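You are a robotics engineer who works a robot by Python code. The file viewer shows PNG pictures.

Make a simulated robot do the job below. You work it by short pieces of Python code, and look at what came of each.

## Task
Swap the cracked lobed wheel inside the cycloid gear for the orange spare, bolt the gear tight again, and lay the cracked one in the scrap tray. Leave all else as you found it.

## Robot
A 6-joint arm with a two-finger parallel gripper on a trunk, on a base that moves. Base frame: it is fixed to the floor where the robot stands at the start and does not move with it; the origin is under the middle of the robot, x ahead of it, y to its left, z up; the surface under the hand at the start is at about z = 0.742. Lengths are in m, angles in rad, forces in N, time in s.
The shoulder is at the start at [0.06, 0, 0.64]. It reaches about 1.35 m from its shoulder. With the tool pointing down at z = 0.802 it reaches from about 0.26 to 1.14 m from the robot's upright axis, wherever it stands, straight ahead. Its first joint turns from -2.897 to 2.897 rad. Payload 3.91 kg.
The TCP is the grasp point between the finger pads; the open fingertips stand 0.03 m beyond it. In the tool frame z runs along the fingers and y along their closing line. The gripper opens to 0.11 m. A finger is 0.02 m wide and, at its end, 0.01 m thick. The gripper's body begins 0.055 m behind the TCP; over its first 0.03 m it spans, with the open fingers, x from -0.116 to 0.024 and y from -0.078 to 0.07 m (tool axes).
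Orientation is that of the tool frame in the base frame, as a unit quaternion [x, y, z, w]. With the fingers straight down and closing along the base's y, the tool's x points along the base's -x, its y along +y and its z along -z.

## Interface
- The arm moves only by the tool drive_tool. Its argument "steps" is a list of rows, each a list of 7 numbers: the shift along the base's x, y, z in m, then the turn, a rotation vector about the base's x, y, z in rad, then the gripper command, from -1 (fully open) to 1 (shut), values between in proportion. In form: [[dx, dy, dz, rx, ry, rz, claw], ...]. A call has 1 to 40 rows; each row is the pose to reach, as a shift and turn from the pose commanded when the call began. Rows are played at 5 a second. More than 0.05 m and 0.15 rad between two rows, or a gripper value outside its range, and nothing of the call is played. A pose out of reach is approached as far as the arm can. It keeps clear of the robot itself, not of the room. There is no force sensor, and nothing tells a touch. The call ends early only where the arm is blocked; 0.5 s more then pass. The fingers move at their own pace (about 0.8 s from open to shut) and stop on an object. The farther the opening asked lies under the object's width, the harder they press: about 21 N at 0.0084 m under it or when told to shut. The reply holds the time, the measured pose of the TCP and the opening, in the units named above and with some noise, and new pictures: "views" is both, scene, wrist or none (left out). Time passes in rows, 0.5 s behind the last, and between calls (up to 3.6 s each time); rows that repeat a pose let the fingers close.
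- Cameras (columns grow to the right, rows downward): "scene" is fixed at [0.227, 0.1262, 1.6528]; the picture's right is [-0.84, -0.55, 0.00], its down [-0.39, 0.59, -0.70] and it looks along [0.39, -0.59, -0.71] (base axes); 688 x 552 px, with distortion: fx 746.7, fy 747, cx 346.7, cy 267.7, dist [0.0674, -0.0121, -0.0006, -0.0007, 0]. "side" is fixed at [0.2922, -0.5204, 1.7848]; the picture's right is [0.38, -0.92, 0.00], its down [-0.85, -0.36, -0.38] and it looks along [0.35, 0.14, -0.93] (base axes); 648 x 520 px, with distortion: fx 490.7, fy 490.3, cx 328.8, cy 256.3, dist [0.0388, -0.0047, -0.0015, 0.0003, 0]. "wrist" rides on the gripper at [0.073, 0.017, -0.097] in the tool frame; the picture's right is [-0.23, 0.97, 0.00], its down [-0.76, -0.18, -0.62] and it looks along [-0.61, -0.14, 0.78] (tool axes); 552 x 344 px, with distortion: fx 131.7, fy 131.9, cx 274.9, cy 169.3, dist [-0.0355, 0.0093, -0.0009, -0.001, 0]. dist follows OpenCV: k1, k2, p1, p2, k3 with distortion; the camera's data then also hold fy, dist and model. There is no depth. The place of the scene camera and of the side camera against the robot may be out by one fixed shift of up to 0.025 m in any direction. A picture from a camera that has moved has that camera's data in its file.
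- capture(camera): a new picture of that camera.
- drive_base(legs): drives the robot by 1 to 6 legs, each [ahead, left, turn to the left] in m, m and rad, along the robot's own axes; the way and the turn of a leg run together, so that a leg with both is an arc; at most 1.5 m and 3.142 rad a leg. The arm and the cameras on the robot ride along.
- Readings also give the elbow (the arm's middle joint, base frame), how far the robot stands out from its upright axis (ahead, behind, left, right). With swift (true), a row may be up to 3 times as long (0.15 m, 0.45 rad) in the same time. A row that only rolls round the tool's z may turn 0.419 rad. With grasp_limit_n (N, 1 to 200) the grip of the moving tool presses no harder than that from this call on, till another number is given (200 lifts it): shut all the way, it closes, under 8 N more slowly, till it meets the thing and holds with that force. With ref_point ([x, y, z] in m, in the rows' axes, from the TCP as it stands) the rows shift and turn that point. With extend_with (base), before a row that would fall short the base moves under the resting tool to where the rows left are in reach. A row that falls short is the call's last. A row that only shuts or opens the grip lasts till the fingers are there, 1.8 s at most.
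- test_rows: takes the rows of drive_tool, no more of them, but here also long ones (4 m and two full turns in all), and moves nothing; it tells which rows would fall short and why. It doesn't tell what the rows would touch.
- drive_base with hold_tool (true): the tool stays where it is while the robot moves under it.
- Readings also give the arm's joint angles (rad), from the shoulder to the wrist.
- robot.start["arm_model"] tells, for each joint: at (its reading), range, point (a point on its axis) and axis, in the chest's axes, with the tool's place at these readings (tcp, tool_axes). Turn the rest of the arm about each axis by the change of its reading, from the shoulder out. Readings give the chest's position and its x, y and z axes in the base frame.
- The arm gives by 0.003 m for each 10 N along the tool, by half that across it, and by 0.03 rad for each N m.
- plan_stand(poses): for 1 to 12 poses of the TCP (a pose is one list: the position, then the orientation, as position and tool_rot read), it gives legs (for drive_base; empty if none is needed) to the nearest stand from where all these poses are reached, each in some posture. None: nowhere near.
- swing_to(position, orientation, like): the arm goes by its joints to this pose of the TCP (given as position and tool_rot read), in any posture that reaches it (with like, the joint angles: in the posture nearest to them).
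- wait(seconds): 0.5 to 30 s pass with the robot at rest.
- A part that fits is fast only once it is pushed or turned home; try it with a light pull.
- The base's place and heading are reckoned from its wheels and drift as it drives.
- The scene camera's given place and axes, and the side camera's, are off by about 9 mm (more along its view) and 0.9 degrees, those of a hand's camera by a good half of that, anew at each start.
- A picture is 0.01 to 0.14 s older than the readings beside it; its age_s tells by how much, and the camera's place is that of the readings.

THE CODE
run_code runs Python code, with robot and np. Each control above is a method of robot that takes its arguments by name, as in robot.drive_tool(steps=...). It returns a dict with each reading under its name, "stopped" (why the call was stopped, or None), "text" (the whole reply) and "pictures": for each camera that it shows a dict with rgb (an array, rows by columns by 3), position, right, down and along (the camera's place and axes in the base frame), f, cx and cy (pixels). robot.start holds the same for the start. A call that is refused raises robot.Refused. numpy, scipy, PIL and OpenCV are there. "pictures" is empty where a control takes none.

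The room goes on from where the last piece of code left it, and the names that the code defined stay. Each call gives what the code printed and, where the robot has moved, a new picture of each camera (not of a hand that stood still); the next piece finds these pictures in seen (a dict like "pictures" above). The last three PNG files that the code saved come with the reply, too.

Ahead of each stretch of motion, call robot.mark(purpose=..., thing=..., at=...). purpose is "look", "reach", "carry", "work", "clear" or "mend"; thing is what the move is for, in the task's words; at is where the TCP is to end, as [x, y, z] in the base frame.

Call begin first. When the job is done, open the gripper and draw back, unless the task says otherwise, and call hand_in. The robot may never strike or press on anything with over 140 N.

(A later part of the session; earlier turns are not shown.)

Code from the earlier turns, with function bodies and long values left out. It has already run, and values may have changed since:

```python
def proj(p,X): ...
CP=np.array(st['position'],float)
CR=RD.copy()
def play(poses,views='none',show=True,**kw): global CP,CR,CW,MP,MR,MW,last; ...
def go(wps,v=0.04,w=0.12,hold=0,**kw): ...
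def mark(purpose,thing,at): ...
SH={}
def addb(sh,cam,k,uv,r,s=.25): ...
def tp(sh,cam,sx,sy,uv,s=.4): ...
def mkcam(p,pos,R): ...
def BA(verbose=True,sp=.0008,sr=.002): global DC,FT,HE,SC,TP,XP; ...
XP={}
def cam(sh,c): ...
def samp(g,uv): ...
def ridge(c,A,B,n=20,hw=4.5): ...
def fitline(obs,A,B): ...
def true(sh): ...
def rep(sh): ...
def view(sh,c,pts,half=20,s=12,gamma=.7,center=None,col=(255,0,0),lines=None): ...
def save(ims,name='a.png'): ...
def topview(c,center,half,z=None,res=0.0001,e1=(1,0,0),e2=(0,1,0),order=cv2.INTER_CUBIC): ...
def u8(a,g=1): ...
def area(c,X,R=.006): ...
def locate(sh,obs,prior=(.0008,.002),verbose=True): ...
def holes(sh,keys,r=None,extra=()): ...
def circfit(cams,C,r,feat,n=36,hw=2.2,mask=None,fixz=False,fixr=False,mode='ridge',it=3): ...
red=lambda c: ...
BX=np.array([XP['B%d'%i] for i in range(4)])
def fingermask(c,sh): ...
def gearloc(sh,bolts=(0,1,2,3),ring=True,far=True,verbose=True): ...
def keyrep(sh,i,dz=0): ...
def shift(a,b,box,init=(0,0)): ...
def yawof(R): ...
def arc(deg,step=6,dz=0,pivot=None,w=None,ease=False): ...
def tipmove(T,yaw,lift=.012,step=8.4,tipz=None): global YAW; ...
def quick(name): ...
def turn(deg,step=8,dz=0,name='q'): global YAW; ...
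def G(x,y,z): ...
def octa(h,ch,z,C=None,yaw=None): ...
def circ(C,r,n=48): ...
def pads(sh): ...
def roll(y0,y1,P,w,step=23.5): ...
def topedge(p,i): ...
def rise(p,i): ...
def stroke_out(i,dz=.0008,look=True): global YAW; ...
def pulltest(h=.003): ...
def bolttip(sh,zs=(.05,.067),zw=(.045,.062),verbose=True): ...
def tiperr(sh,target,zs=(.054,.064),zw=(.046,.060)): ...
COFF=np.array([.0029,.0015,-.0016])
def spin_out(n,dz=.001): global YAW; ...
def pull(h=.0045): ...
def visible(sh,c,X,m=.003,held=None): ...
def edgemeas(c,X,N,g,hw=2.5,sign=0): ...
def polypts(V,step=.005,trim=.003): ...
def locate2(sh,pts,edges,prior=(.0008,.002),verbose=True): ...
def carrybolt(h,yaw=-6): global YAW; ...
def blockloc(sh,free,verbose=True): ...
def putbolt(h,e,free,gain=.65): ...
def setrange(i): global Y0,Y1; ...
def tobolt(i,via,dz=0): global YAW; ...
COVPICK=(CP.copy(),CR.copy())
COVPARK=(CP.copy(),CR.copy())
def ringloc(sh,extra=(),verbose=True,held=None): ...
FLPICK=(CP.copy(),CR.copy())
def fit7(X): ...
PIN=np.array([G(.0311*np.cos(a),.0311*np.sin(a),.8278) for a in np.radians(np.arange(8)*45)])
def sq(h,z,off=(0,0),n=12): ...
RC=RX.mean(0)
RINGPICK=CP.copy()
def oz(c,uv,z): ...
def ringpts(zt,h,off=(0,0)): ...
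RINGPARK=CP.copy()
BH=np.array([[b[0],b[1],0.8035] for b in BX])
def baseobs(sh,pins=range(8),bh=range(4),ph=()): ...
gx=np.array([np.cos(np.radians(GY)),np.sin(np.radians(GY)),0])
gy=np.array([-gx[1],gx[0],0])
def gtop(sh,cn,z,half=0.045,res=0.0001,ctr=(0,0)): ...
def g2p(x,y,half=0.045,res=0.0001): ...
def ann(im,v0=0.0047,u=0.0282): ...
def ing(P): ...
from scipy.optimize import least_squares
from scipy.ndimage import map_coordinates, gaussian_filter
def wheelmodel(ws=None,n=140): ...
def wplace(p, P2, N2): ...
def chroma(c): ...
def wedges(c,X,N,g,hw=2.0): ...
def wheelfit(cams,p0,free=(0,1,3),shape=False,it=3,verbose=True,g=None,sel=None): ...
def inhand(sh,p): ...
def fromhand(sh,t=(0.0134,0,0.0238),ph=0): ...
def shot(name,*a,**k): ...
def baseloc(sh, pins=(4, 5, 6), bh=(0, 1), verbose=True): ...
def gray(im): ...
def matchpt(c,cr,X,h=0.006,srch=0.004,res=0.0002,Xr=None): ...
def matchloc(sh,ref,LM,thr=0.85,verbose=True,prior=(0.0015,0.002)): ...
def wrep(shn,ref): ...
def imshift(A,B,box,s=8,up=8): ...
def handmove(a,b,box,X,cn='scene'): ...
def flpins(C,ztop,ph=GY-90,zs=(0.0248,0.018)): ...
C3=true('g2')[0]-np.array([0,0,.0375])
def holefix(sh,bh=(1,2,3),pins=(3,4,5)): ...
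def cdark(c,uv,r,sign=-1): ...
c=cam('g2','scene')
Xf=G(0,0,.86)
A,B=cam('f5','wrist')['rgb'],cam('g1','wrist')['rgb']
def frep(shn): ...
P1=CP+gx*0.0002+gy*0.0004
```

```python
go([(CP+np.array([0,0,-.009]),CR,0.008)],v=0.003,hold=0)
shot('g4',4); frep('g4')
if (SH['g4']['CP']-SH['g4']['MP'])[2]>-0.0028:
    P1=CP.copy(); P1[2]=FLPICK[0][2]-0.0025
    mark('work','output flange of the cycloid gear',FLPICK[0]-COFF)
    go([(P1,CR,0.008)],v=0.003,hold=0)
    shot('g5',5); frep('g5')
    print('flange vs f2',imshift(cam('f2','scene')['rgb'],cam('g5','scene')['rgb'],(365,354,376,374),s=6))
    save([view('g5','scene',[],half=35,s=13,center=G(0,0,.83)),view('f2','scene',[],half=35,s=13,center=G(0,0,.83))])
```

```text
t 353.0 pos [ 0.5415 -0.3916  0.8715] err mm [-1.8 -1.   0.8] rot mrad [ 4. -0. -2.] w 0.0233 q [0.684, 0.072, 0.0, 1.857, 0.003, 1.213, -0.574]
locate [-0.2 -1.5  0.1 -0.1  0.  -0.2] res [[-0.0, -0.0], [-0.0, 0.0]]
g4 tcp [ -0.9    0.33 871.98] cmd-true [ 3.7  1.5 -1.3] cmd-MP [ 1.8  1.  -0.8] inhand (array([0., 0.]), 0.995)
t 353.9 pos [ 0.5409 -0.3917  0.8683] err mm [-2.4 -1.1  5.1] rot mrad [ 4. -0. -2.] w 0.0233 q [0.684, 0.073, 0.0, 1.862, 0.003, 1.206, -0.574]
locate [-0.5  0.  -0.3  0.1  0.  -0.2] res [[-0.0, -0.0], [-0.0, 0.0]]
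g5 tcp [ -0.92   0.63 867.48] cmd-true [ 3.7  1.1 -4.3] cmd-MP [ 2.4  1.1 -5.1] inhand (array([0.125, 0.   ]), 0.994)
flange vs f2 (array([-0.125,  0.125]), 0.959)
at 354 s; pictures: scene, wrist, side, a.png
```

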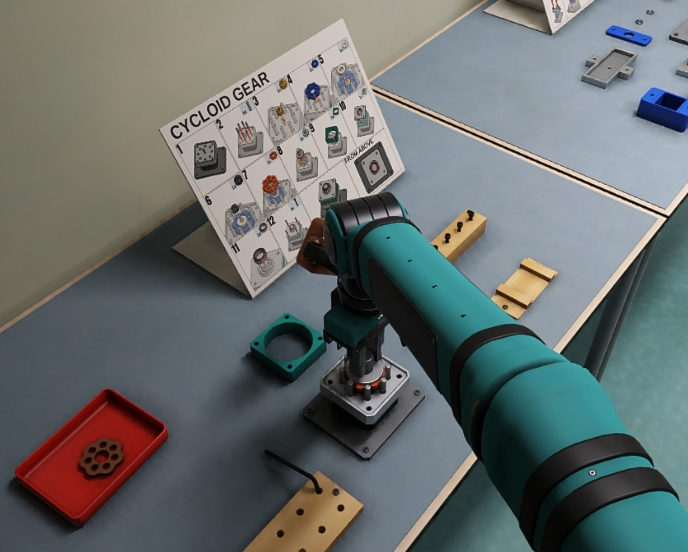

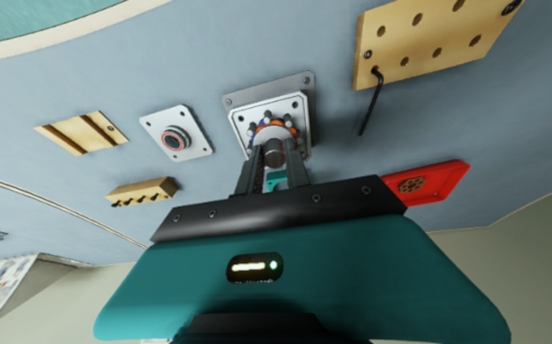

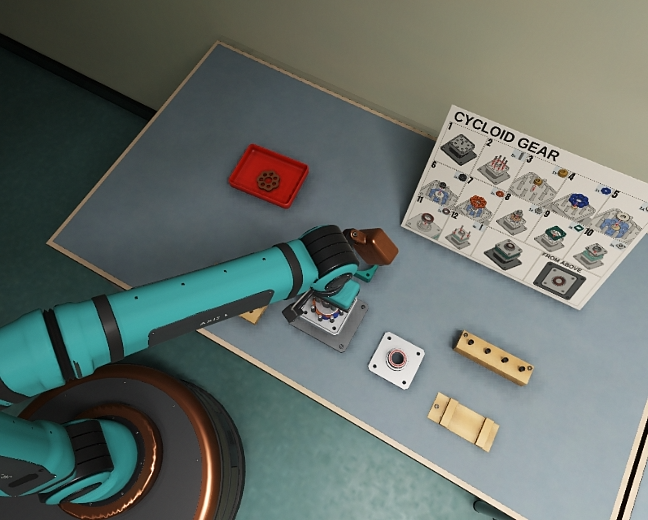

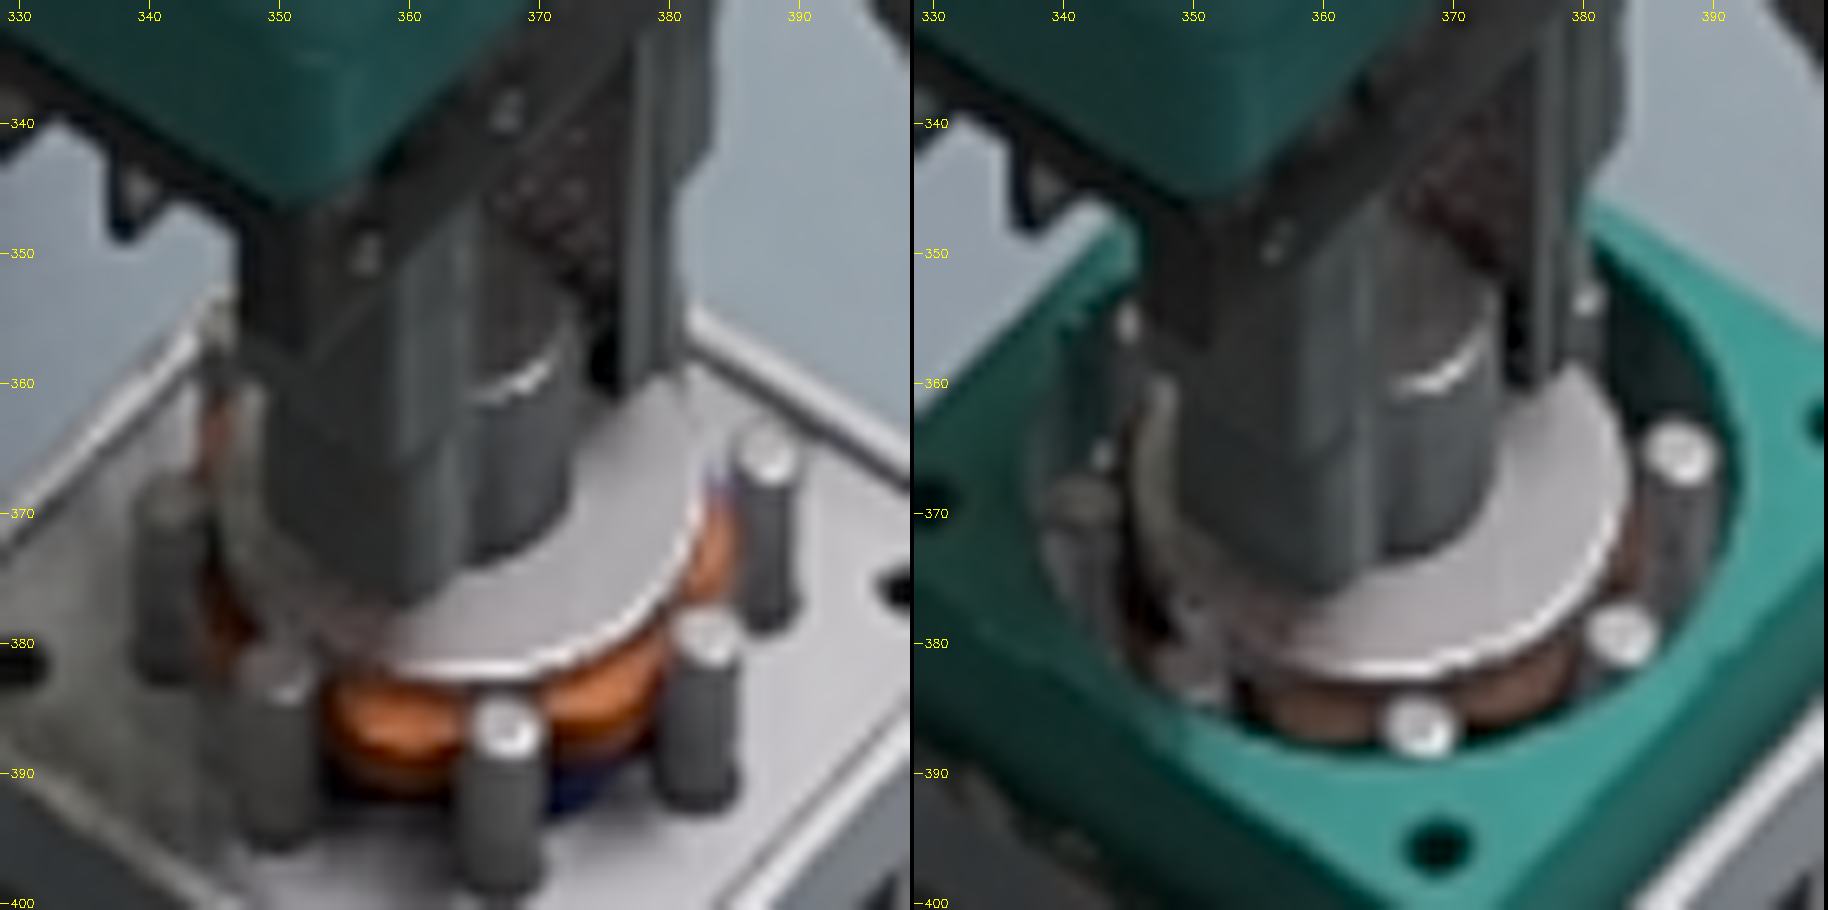

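```python
mark('clear','output flange of the cycloid gear',CP+np.array([0,0,.03]))
P1=CP+np.array([0,0,.0035])
play([(P1,CR,0.008),(P1,CR,0.036)],show=False)
mark('reach','green ring of the cycloid gear',RINGPARK-COFF)
go([(P1+np.array([0.002,0,.024]),CR,0.05,0.02),
    (np.array([0.63,-0.402,0.888]),CR,0.100,0.04),
    (RINGPARK+np.array([0,0,.04]),CR,0.100,0.035),
    (RINGPARK,CR,0.100,0.015)],hold=1)
shot('h0',5)
A,B=cam('r4','wrist')['rgb'],cam('h0','wrist')['rgb']
for box in [(222,124,240,144),(294,108,311,127),(246,178,262,190),(302,169,314,181)]: print(imshift(A,B,box))
c=cam('h0','wrist'); Xf=np.array([.655,-.41,.77])
print(np.array([np.ravel(proj(c,Xf+e*1e-3))-np.ravel(proj(c,Xf)) for e in (gx,gy,np.array([0,0,1.]))]))
print(imshift(cam('w4','scene')['rgb'],cam('h0','scene')['rgb'],(282,358,324,378)))
save([view(n,'wrist',[],half=60,s=8,center=true(n)[0]-np.array([0,0,.02])) for n in ['r4','h0']])
```

```text
t 357.4 pos [ 0.6859 -0.4104  0.785 ] err mm [-2.  -1.9  1.8] rot mrad [ 0.  2. -2.] w 0.0999 q [0.581, 0.321, 0.0, 1.696, 0.002, 1.121, -0.469]
(array([-0.125, -2.   ]), 0.993)
(array([-0.125, -2.375]), 0.994)
(array([ 0.125, -1.5  ]), 0.968)
(array([ 0.125, -1.625]), 0.897)
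[[ 0.3151  1.0396]
 [ 1.0609 -0.2519]
 [-0.0807  0.4143]]
(array([0., 0.]), 0.992)
at 357 s; pictures: scene, wrist, side, a.png
```

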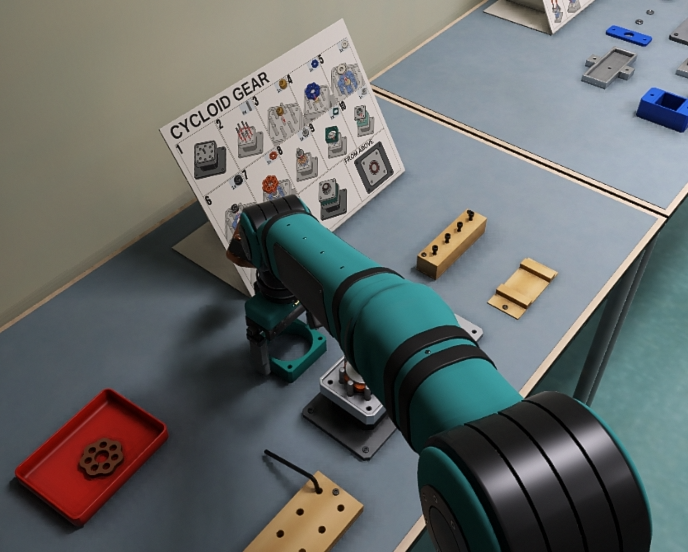

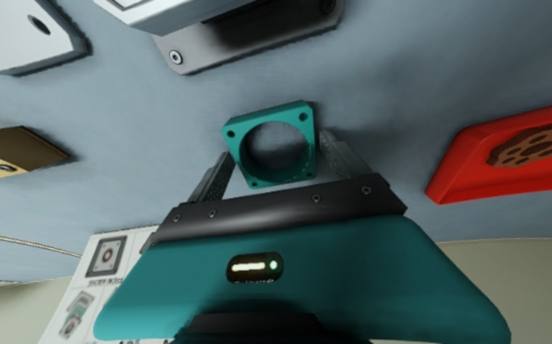

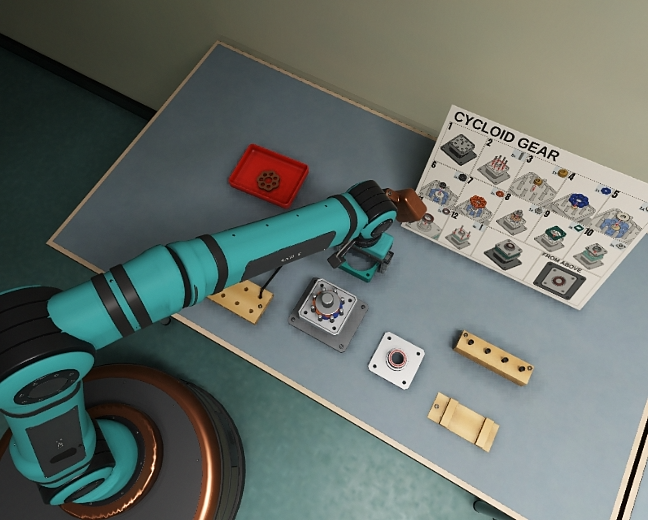

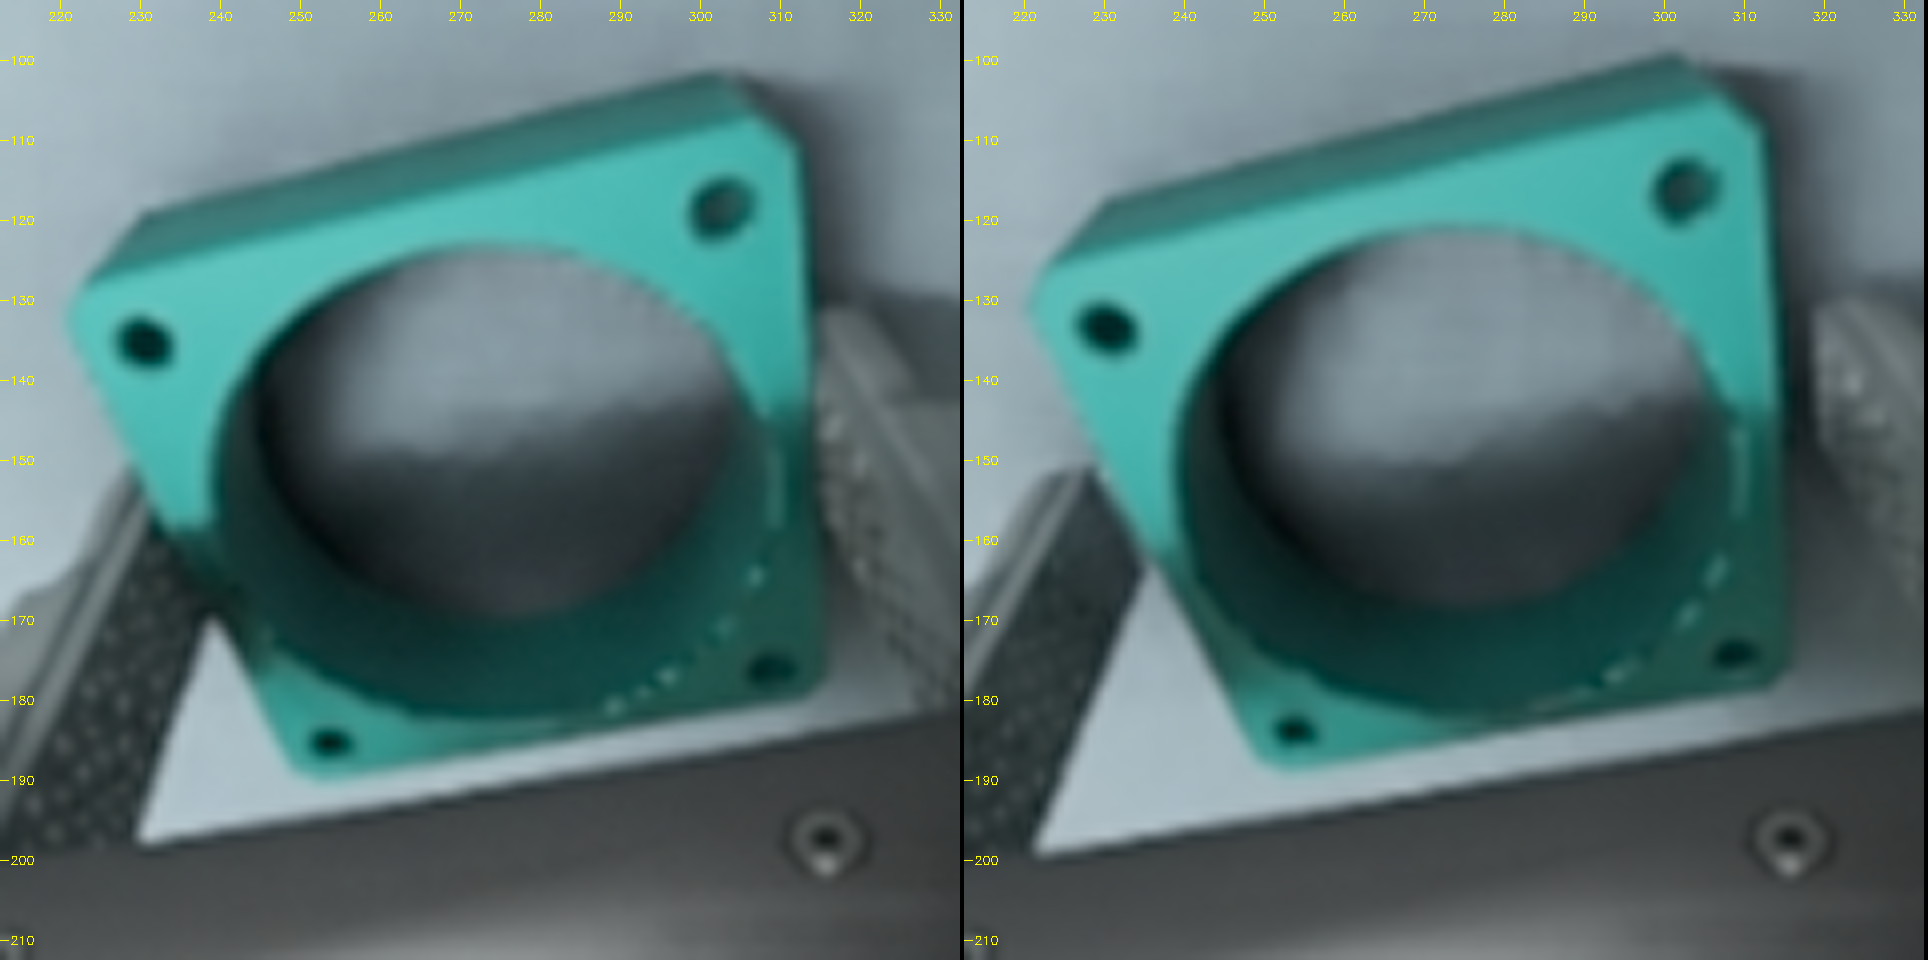

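```python
P1=CP+gy*0.0004
play([(P1,CR,0.094),(P1,CR,0.066),(P1,CR,0.066)])
mark('carry','green ring of the cycloid gear',np.r_[RC[:2],0.8456])
A=RINGPICK+gx*0.0016+np.array([0,0,.031])
go([(P1+np.array([0,0,.03]),CR,0.066,0.02),
    (P1+np.array([-.012,0.002,.118]),CR,0.066,0.04),
    (np.array([0.62,-0.399,0.915]),CR,0.066,0.04),
    (np.array([A[0]+.004,A[1],0.912]),CR,0.066,0.03),
    (A+np.array([0,0,.012]),CR,0.066,0.015),
    (A,CR,0.066,0.007)],hold=1)
shot('h1',6)
def ringinhand(sh):
    c=cam(sh,'wrist'); P,R=true(sh)
    # model holes in tool frame, measured blobs -> pose of the ring in tool
    H=[]
    for i in range(4):
        g=ing(BX[i]); H.append([-g[0],g[1]])
    H=np.array(H); x=np.array([0,0,0.0143,0.])
    def pts(x):
        cs,sn=np.cos(x[3]),np.sin(x[3]); Q=np.c_[H[:,0]*cs-H[:,1]*sn+x[0],H[:,0]*sn+H[:,1]*cs+x[1],np.full(4,x[2])]
        return Q@R.T+P
    for it in range(2):
        X=pts(x); uv=[cdark(c,np.ravel(proj(c,X[i])),0.0046*c['f']/np.linalg.norm(X[i]-c['position'])*(1.1 if i in(1,2) else 1.0)) for i in range(4)]
        s=least_squares(lambda v:(np.reshape(proj(c,pts(v)),(-1,2))-np.array(uv)).ravel(),x,x_scale=1e-3); x=s.x
    return x,pts(x),np.round(s.fun,2)
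for n in ['r2','r3','r4','h1']:
    x,Xr,res=ringinhand(n); print(n,np.round(x*1e3,2),res)
save([view('h1','scene',[],half=50,s=9,center=G(0,0,.83)),view('h1','wrist',list(Xr)+[XP['G1'],XP['G2']]+list(BH),half=65,s=7,center=G(0,0,.83))])
```

```text
t 358.5 pos [ 0.6854 -0.4102  0.7853] err mm [-2.5 -2.1  2.1] rot mrad [4. 2. 0.] w 0.0843 q [0.581, 0.321, 0.0, 1.696, 0.003, 1.124, -0.471]
t 361.7 pos [ 0.543  -0.3907  0.8757] err mm [-1.7  0.6  1.3] rot mrad [ 2.  4. -2.] w 0.0843 q [0.682, 0.072, 0.0, 1.848, 0.002, 1.222, -0.571]
r2 [-2.11 -0.12 13.67  1.23] [ 0.06  0.11 -0.01 -0.04  0.03  0.01 -0.09 -0.06]
r3 [-2.07 -0.11 13.57  2.22] [ 0.04  0.12  0.   -0.06  0.01  0.03 -0.05 -0.07]
r4 [-2.03 -0.03 13.52  0.88] [ 0.07  0.16 -0.   -0.01  0.08 -0.03 -0.17 -0.1 ]
h1 [-0.25 -0.27 14.97 -2.19] [ 0.06 -0.05 -0.05 -0.08 -0.06  0.07  0.08  0.05]
at 362 s; pictures: scene, wrist, side, a.png
```

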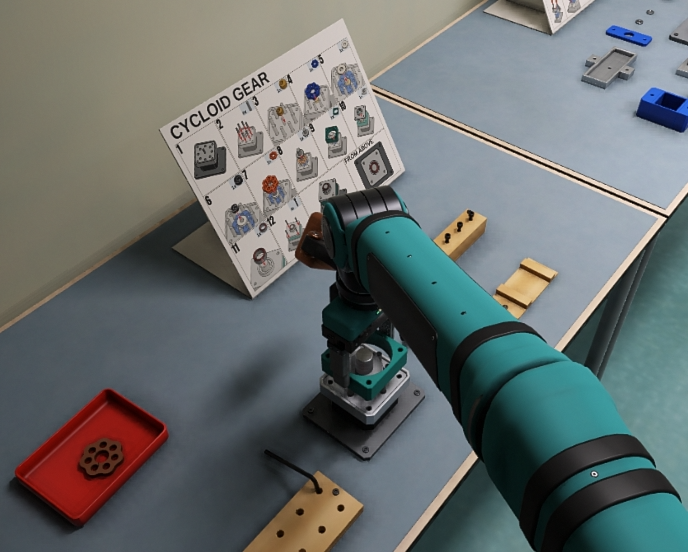

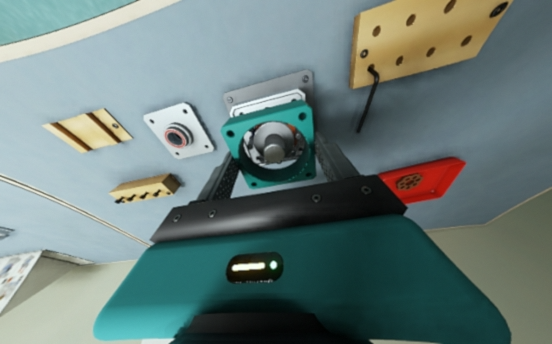

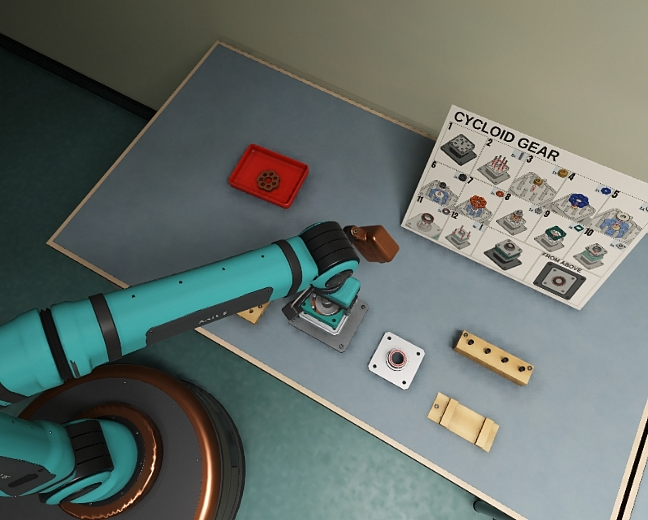

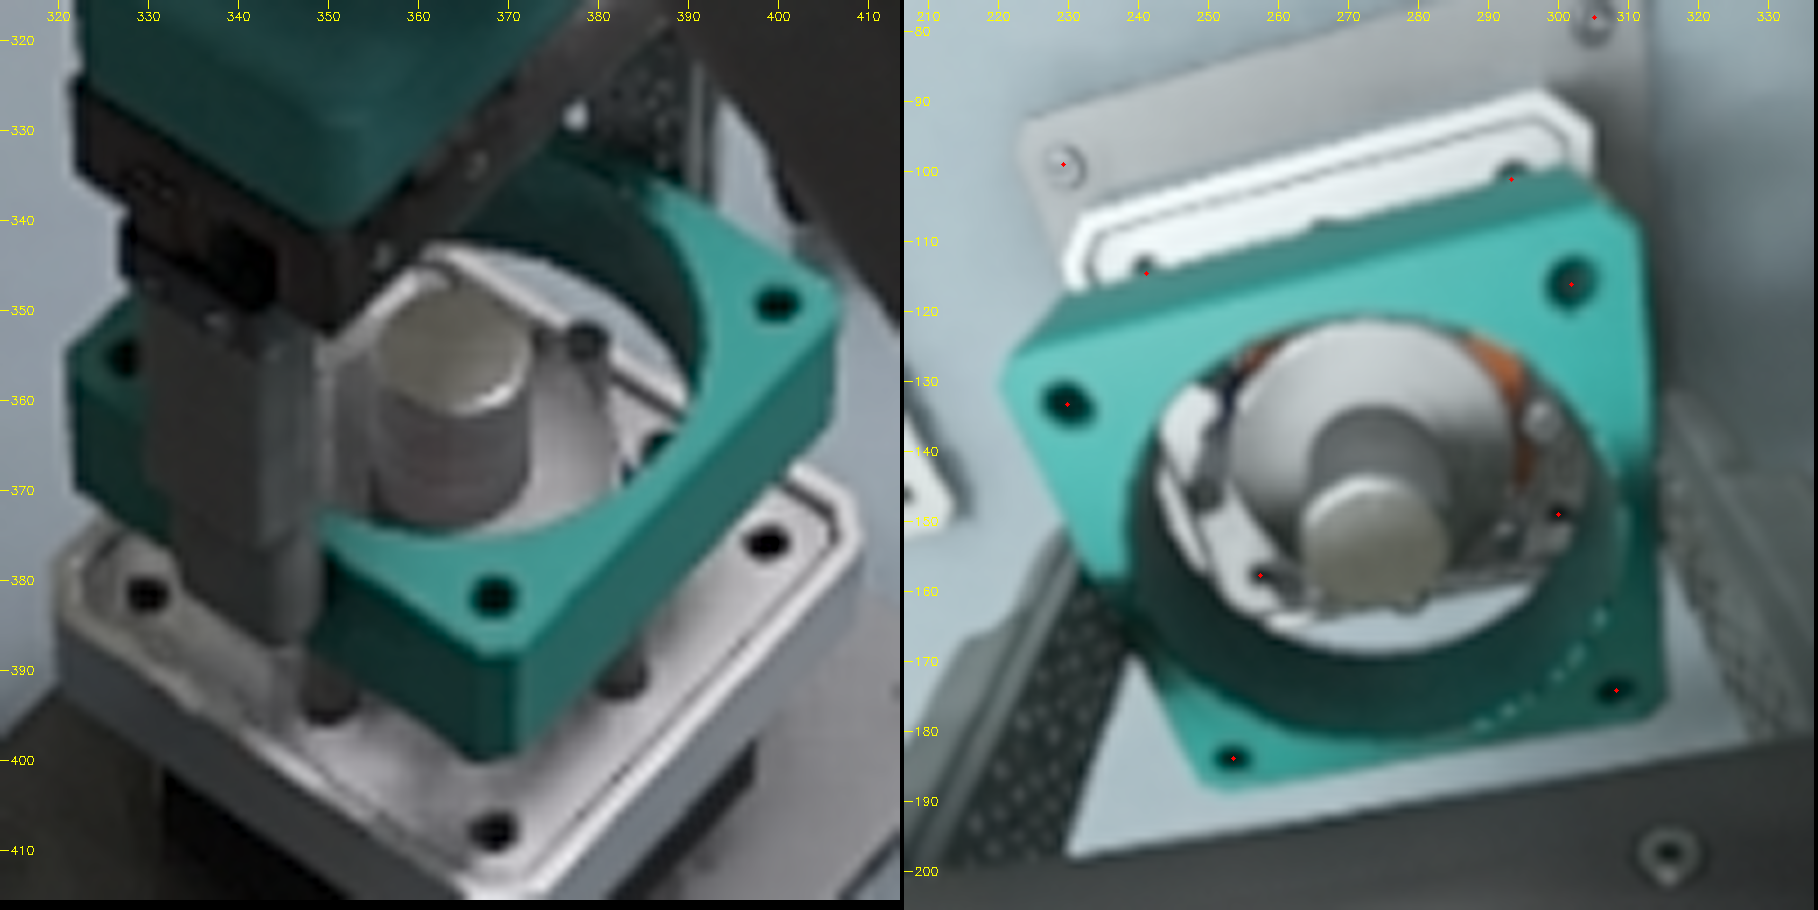

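```python
LM6=[(G(-.0425,sy*.040,.806),.005) for sy in(-1,1)]+[(XP['G1'],.007),(XP['G2'],.007)]
def ringrep(sh,ref='g3',LM=LM6):
    matchloc(sh,ref,LM,thr=0.8); x,Xr,res=ringinhand(sh)
    g=np.array([ing(X)-ing(b) for X,b in zip(Xr,BX)]); g0=np.array([ing(b) for b in BX])
    yaw=np.mean([(g0[i,0]*g[i,1]-g0[i,1]*g[i,0])/(g0[i,0]**2+g0[i,1]**2) for i in range(4)])
    print(sh,'ring off',np.round(g[:,:2].mean(0)*1e3,2),'top z',np.round(Xr[:,2].mean(),4),'yaw mrad',round(yaw*1e3,1),'cmd-true',np.round((SH[sh]['CP']-true(sh)[0])*1e3,1),'cmd-MP',np.round((SH[sh]['CP']-SH[sh]['MP'])*1e3,1),np.round(x*1e3,2))
    c=cam(sh,'scene')
    print('   scene',[np.round((ing(oz(c,cdark(c,np.ravel(proj(c,Xr[i])),3.2),Xr[i][2]))-ing(BX[i]))[:2]*1e3,2) for i in (1,2)])
ringrep('r2','g5',LM6[2:]+[(G(-.0445,sy*.043,.806),.003) for sy in(-1,1)]); ringrep('r3','g2'); ringrep('h1')
```

```text
locate [-1.7 -0.1  0.2 -0.5  0.  -0. ] res [[0.0, 0.0], [-0.1, -0.0], [-0.0, -0.1], [0.1, 0.0]]
[0.93, 0.97, 0.99, 0.99]
r2 ring off [-0.01 -0.28] top z 0.8323 yaw mrad 2.3 cmd-true [ 4.9  1.3 -2.5] cmd-MP [ 3.8  1.1 -2. ] [-2.11 -0.12 13.67  1.23]
   scene [array([-0.27, -0.11]), array([-0.28, -0.09])]
locate [-0.3  0.  -0.5  0.2  0.1 -0.9] res [[0.1, -0.1], [-0.1, 0.1], [-0.1, -0.0], [0.1, 0.0]]
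[0.99, 0.99, 0.94, 0.98]
r3 ring off [0.26 0.49] top z 0.8773 yaw mrad -0.4 cmd-true [ 4.4  0.6 -2.5] cmd-MP [ 3.7  1.4 -1.3] [-2.07 -0.11 13.57  2.22]
   scene [array([0.53, 0.05]), array([0.13, 0.17])]
locate [-0.6 -0.1  0.4 -0.1 -0.3 -0. ] res [[-0.1, -0.0], [0.0, -0.0], [0.0, 0.0], [-0.0, 0.0]]
[0.98, 0.99, 0.94, 0.97]
h1 ring off [0.88 0.5 ] top z 0.8614 yaw mrad 0.8 cmd-true [ 3.6  0.5 -2. ] cmd-MP [ 1.7 -0.6 -1.3] [-0.25 -0.27 14.97 -2.19]
   scene [array([0.76, 0.25]), array([0.55, 0.24])]
at 362 s; pictures: none, as the robot has not moved
```

```python
P1=CP-gx*0.0008-gy*0.0003
go([(P1+np.array([0,0,-.004]),CR,0.066,0.004),(P1+np.array([0,0,-.0245]),CR,0.066,0.008)],hold=0)
shot('h2',5)
ringrep('h2','r2',LM6[2:]+[(G(-.0445,sy*.043,.806),.003) for sy in(-1,1)])
```

```text
t 363.3 pos [ 0.542  -0.3924  0.85  ] err mm [-1.9 -0.9  0.1] rot mrad [ 4.  4. -2.] w 0.0843 q [0.686, 0.084, 0.0, 1.883, 0.002, 1.176, -0.574]
locate [-0.4  0.5 -0.5  1.  -0.7  2.6] res [[0.1, 0.0], [0.3, 0.0], [0.0, 0.2], [-0.4, -0.4]]
[0.94, 0.97, 0.99, 1.0]
h2 ring off [ 0.22 -1.35] top z 0.8358 yaw mrad 0.3 cmd-true [ 3.7  2.  -1. ] cmd-MP [ 1.9  0.9 -0.1] [-0.34 -0.35 15.1  -0.34]
   scene [array([ 0.12, -1.36]), array([ 0.16, -1.23])]
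at 363 s; pictures: scene, wrist, side
```

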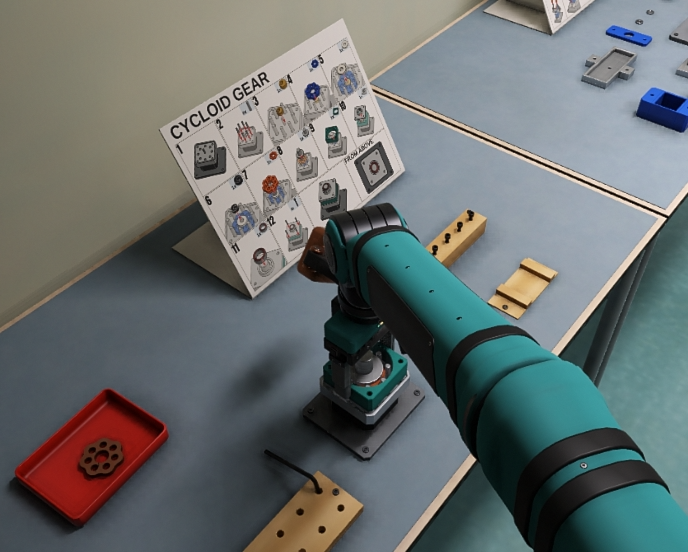

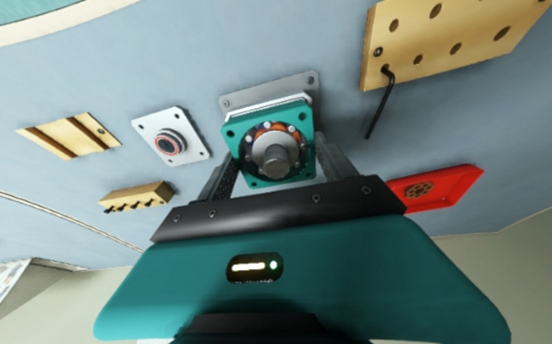

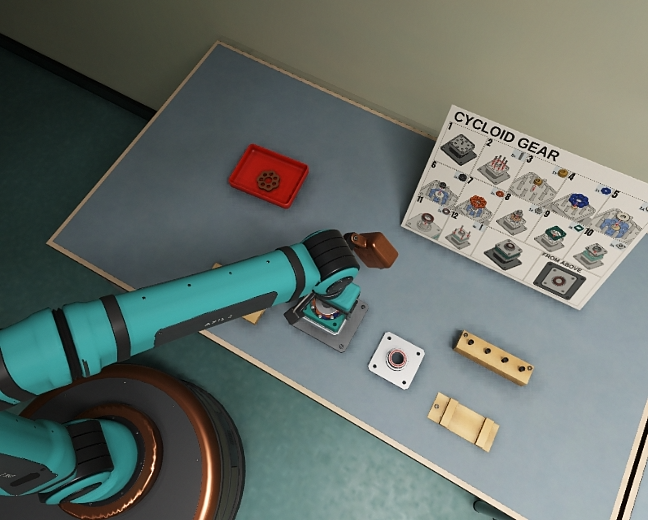

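```python
P1=CP+gy*0.0012-gx*0.0001+np.array([0,0,-.0008])
play([(P1,CR,0.066)])
shot('h3',5)
LMr=LM6[2:]+[(G(-.0445,sy*.043,.806),.003) for sy in(-1,1)]
ringrep('h3','r2',LMr)
```

```text
t 363.9 pos [ 0.5429 -0.3926  0.8504] err mm [-1.  -2.3  1.3] rot mrad [ 2.  4. -2.] w 0.0843 q [0.684, 0.084, 0.0, 1.885, 0.002, 1.175, -0.572]
locate [-0.4 -0.1  0.3 -0.3 -0.4 -0.7] res [[-0.2, 0.1], [0.1, 0.1], [0.1, -0.2], [-0.0, -0.0]]
[0.92, 0.95, 0.99, 1.0]
h3 ring off [ 0.2  -0.38] top z 0.8346 yaw mrad -1.2 cmd-true [ 3.6  2.3 -0.5] cmd-MP [ 1.   2.3 -1.3] [-0.33 -0.33 15.06 -0.9 ]
   scene [array([ 0.26, -0.86]), array([ 0.03, -0.55])]
at 364 s; pictures: scene, wrist, side
```

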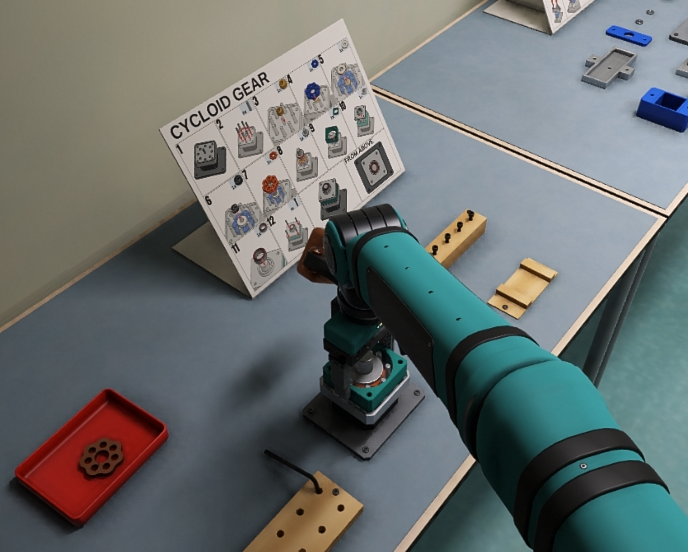

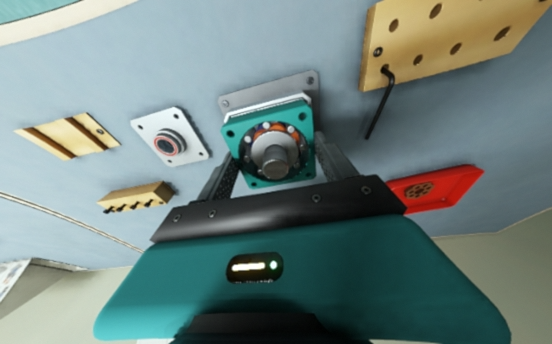

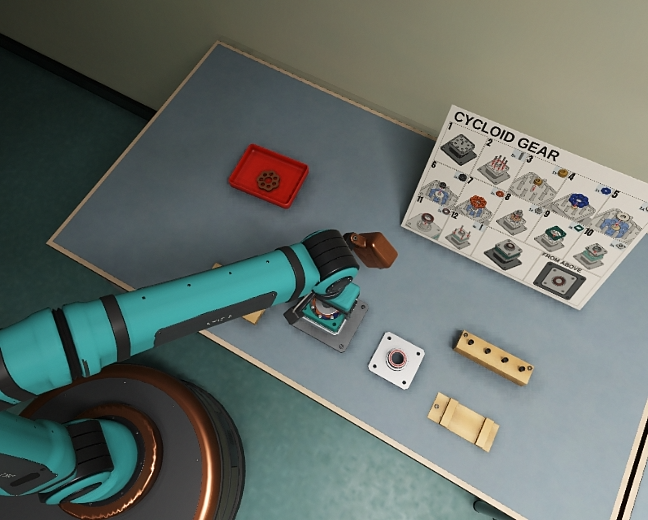

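```python
P1=CP+gy*0.0003-gx*0.0002
mark('work','green ring of the cycloid gear',np.r_[RC[:2],0.8462])
go([(P1+np.array([0,0,-.0008]),CR,0.066,0.002),(P1+np.array([0,0,-.0062]),CR,0.066,0.002)],hold=0)
shot('h4',5)
ringrep('h4','r2',LMr)
A,B=cam('r2','scene')['rgb'],cam('h4','scene')['rgb']
print(imshift(A,B,(360,388,378,403),s=4),imshift(A,B,(392,356,408,372),s=4))
save([view('h4','scene',[],half=50,s=9,center=G(0,0,.82)),view('r2','scene',[],half=50,s=9,center=G(0,0,.82))])
```

```text
t 364.9 pos [ 0.5411 -0.3911  0.8458] err mm [-2.7 -1.2  2.9] rot mrad [ 4.  4. -2.] w 0.0843 q [0.684, 0.086, 0.0, 1.89, 0.002, 1.168, -0.572]
locate [-0.4 -0.   0.8  0.4 -0.4  1.6] res [[0.0, 0.0], [0.2, 0.1], [0.0, 0.2], [-0.2, -0.3]]
[0.97, 0.96, 1.0, 1.0]
h4 ring off [0.37 0.02] top z 0.8315 yaw mrad 0.5 cmd-true [ 3.2  2.2 -3.7] cmd-MP [ 2.7  1.2 -2.9] [-0.37 -0.38 15.17 -1.33]
   scene [array([-0.05,  0.2 ]), array([-0.16,  0.42])]
(array([-0.25,  0.25]), 0.972) (array([-0.375, -0.125]), 0.812)
at 365 s; pictures: scene, wrist, side, a.png
```

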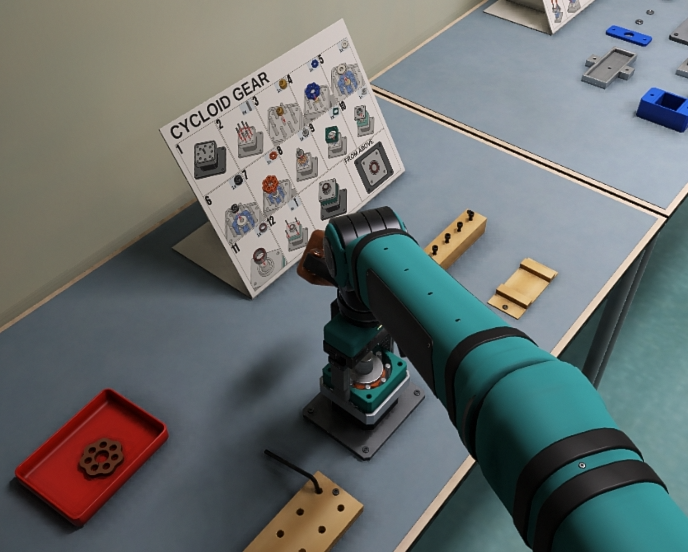

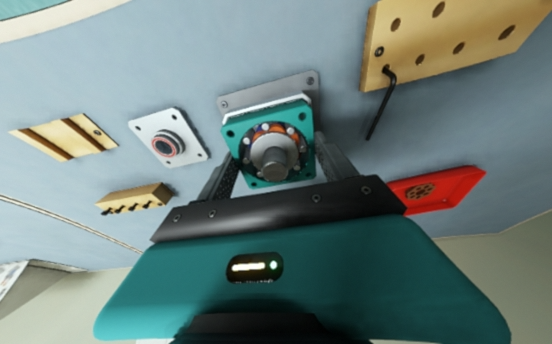

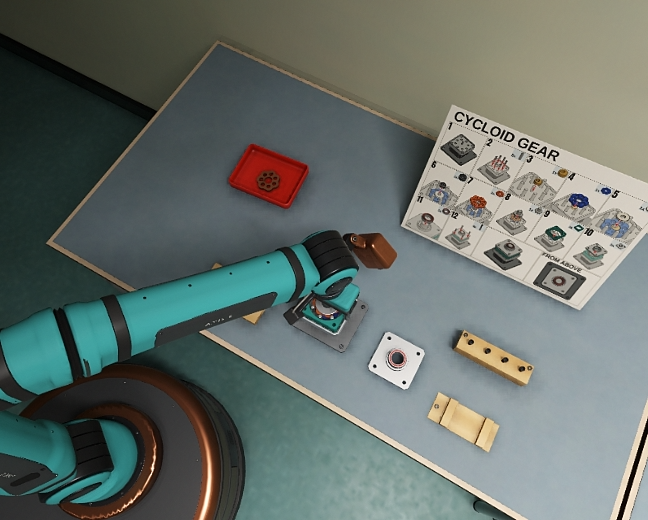

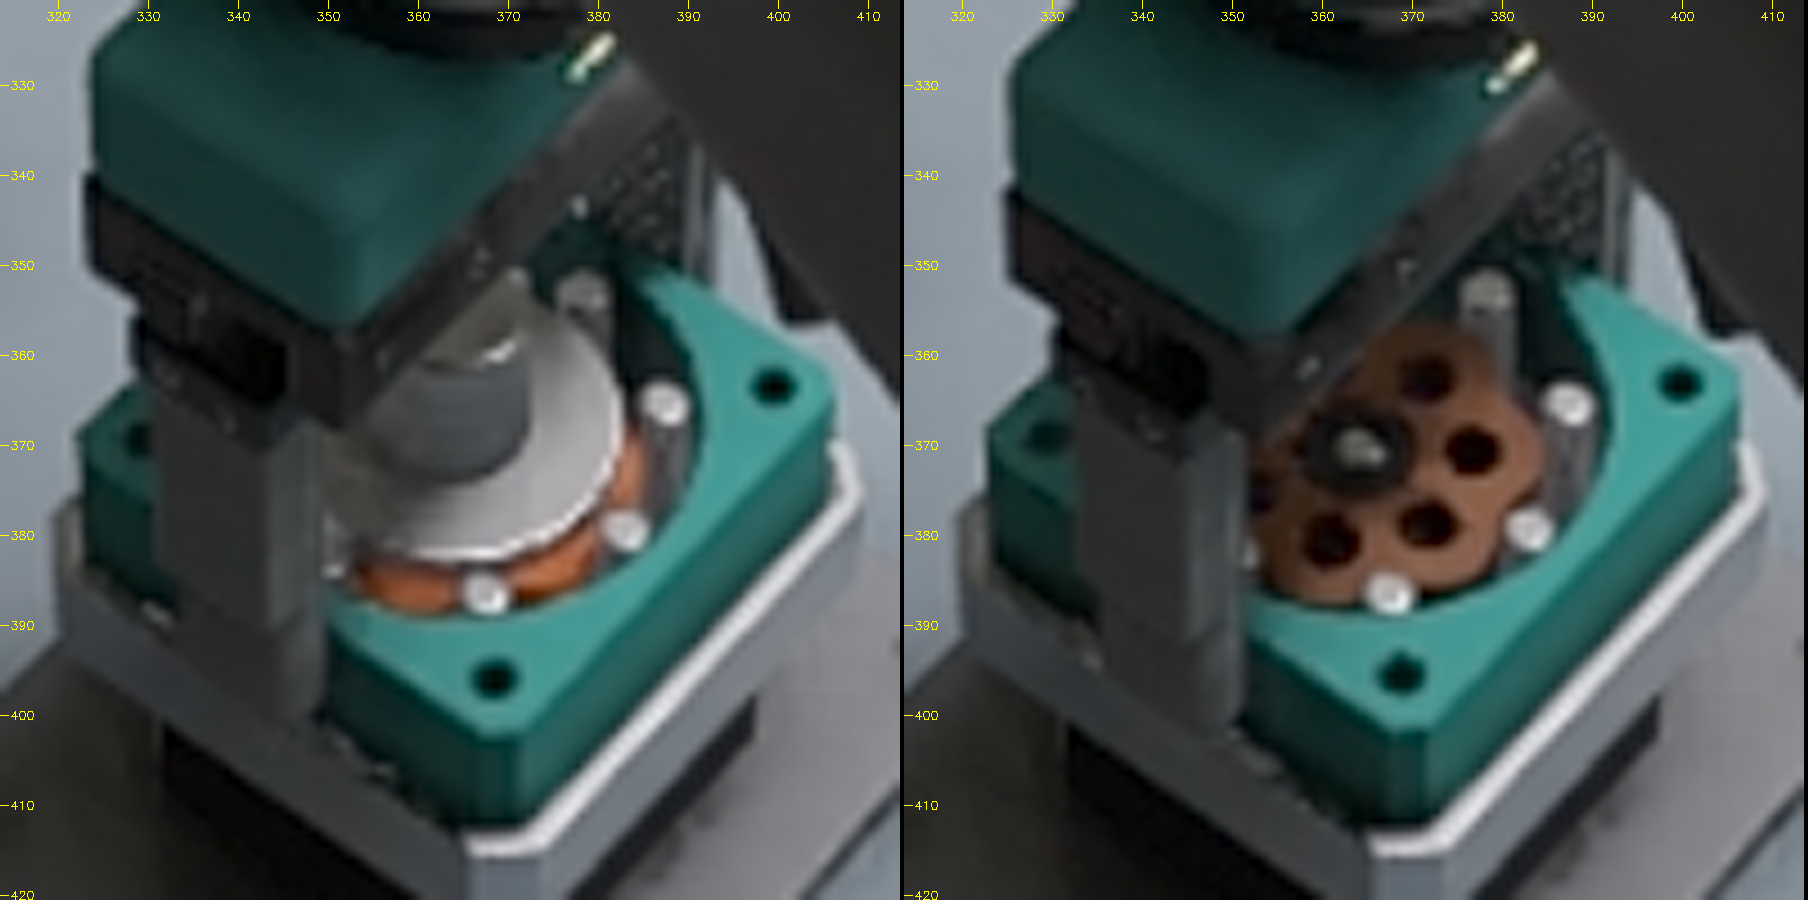

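```python
print(COVPICK,COVPARK)
for n in ['c0','c1','c2','c3','c4','c5']:
    print(n,np.round(SH[n]['CP'],4),SH[n]['CW'],SH[n]['MW'],np.round(true(n)[0],4),n in TP)
cp=COVPARK[0] if isinstance(COVPARK,tuple) else COVPARK
mark('clear','green ring of the cycloid gear',CP+np.array([0,0,.05]))
P1=CP+np.array([0,0,.0018])
play([(P1,CR,0.066),(P1,CR,0.100)],show=False)
mark('reach','cover of the cycloid gear',cp-COFF)
go([(P1+np.array([0,0,.048]),CR,0.104,0.03),
    (P1+np.array([-.008,-.04,.058]),CR,0.104,0.035),
    (np.array([cp[0],cp[1]+.012,0.885]),CR,0.104,0.04),
    (cp+np.array([0,0,.045]),CR,0.104,0.035),
    (cp+np.array([0,0,.010]),CR,0.104,0.015)],hold=1)
shot('i0',5)
save([view(n,'wrist',[],half=65,s=7,center=true(n)[0]-np.array([0,0,.03])) for n in ['c1','i0']])
```

```text
(array([ 0.5437, -0.3902,  0.8592]), array([[-0.9939,  0.11  ,  0.    ],
       [ 0.11  ,  0.9939,  0.    ],
       [ 0.    ,  0.    , -1.    ]])) (array([ 0.5079, -0.5605,  0.7721]), array([[-0.9939,  0.11  ,  0.    ],
       [ 0.11  ,  0.9939,  0.    ],
       [ 0.    ,  0.    , -1.    ]]))
c0 [ 0.5437 -0.3902  0.8592] 0.075 0.0919 [ 0.5407 -0.3926  0.8606] True
c1 [ 0.5437 -0.3902  0.8652] 0.075 0.0919 [ 0.5405 -0.3926  0.8662] False
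c2 [ 0.5437 -0.3902  0.9012] 0.075 0.0919 [ 0.5403 -0.3918  0.9014] False
c3 [ 0.5079 -0.5605  0.7773] 0.075 0.0919 [ 0.5052 -0.5615  0.7779] False
c4 [ 0.5079 -0.5605  0.7721] 0.075 0.0919 [ 0.5049 -0.5609  0.7736] False
c5 [ 0.5079 -0.5605  0.7721] 0.104 0.1041 [ 0.5044 -0.5613  0.7741] False
t 368.5 pos [ 0.5058 -0.5617  0.7814] err mm [-2.1 -1.2 -0.7] rot mrad [-2.  0. -2.] w 0.1039 q [0.901, 0.272, 0.0, 1.77, 0.0, 1.094, -0.789]
at 369 s; pictures: scene, wrist, side, a.png
```

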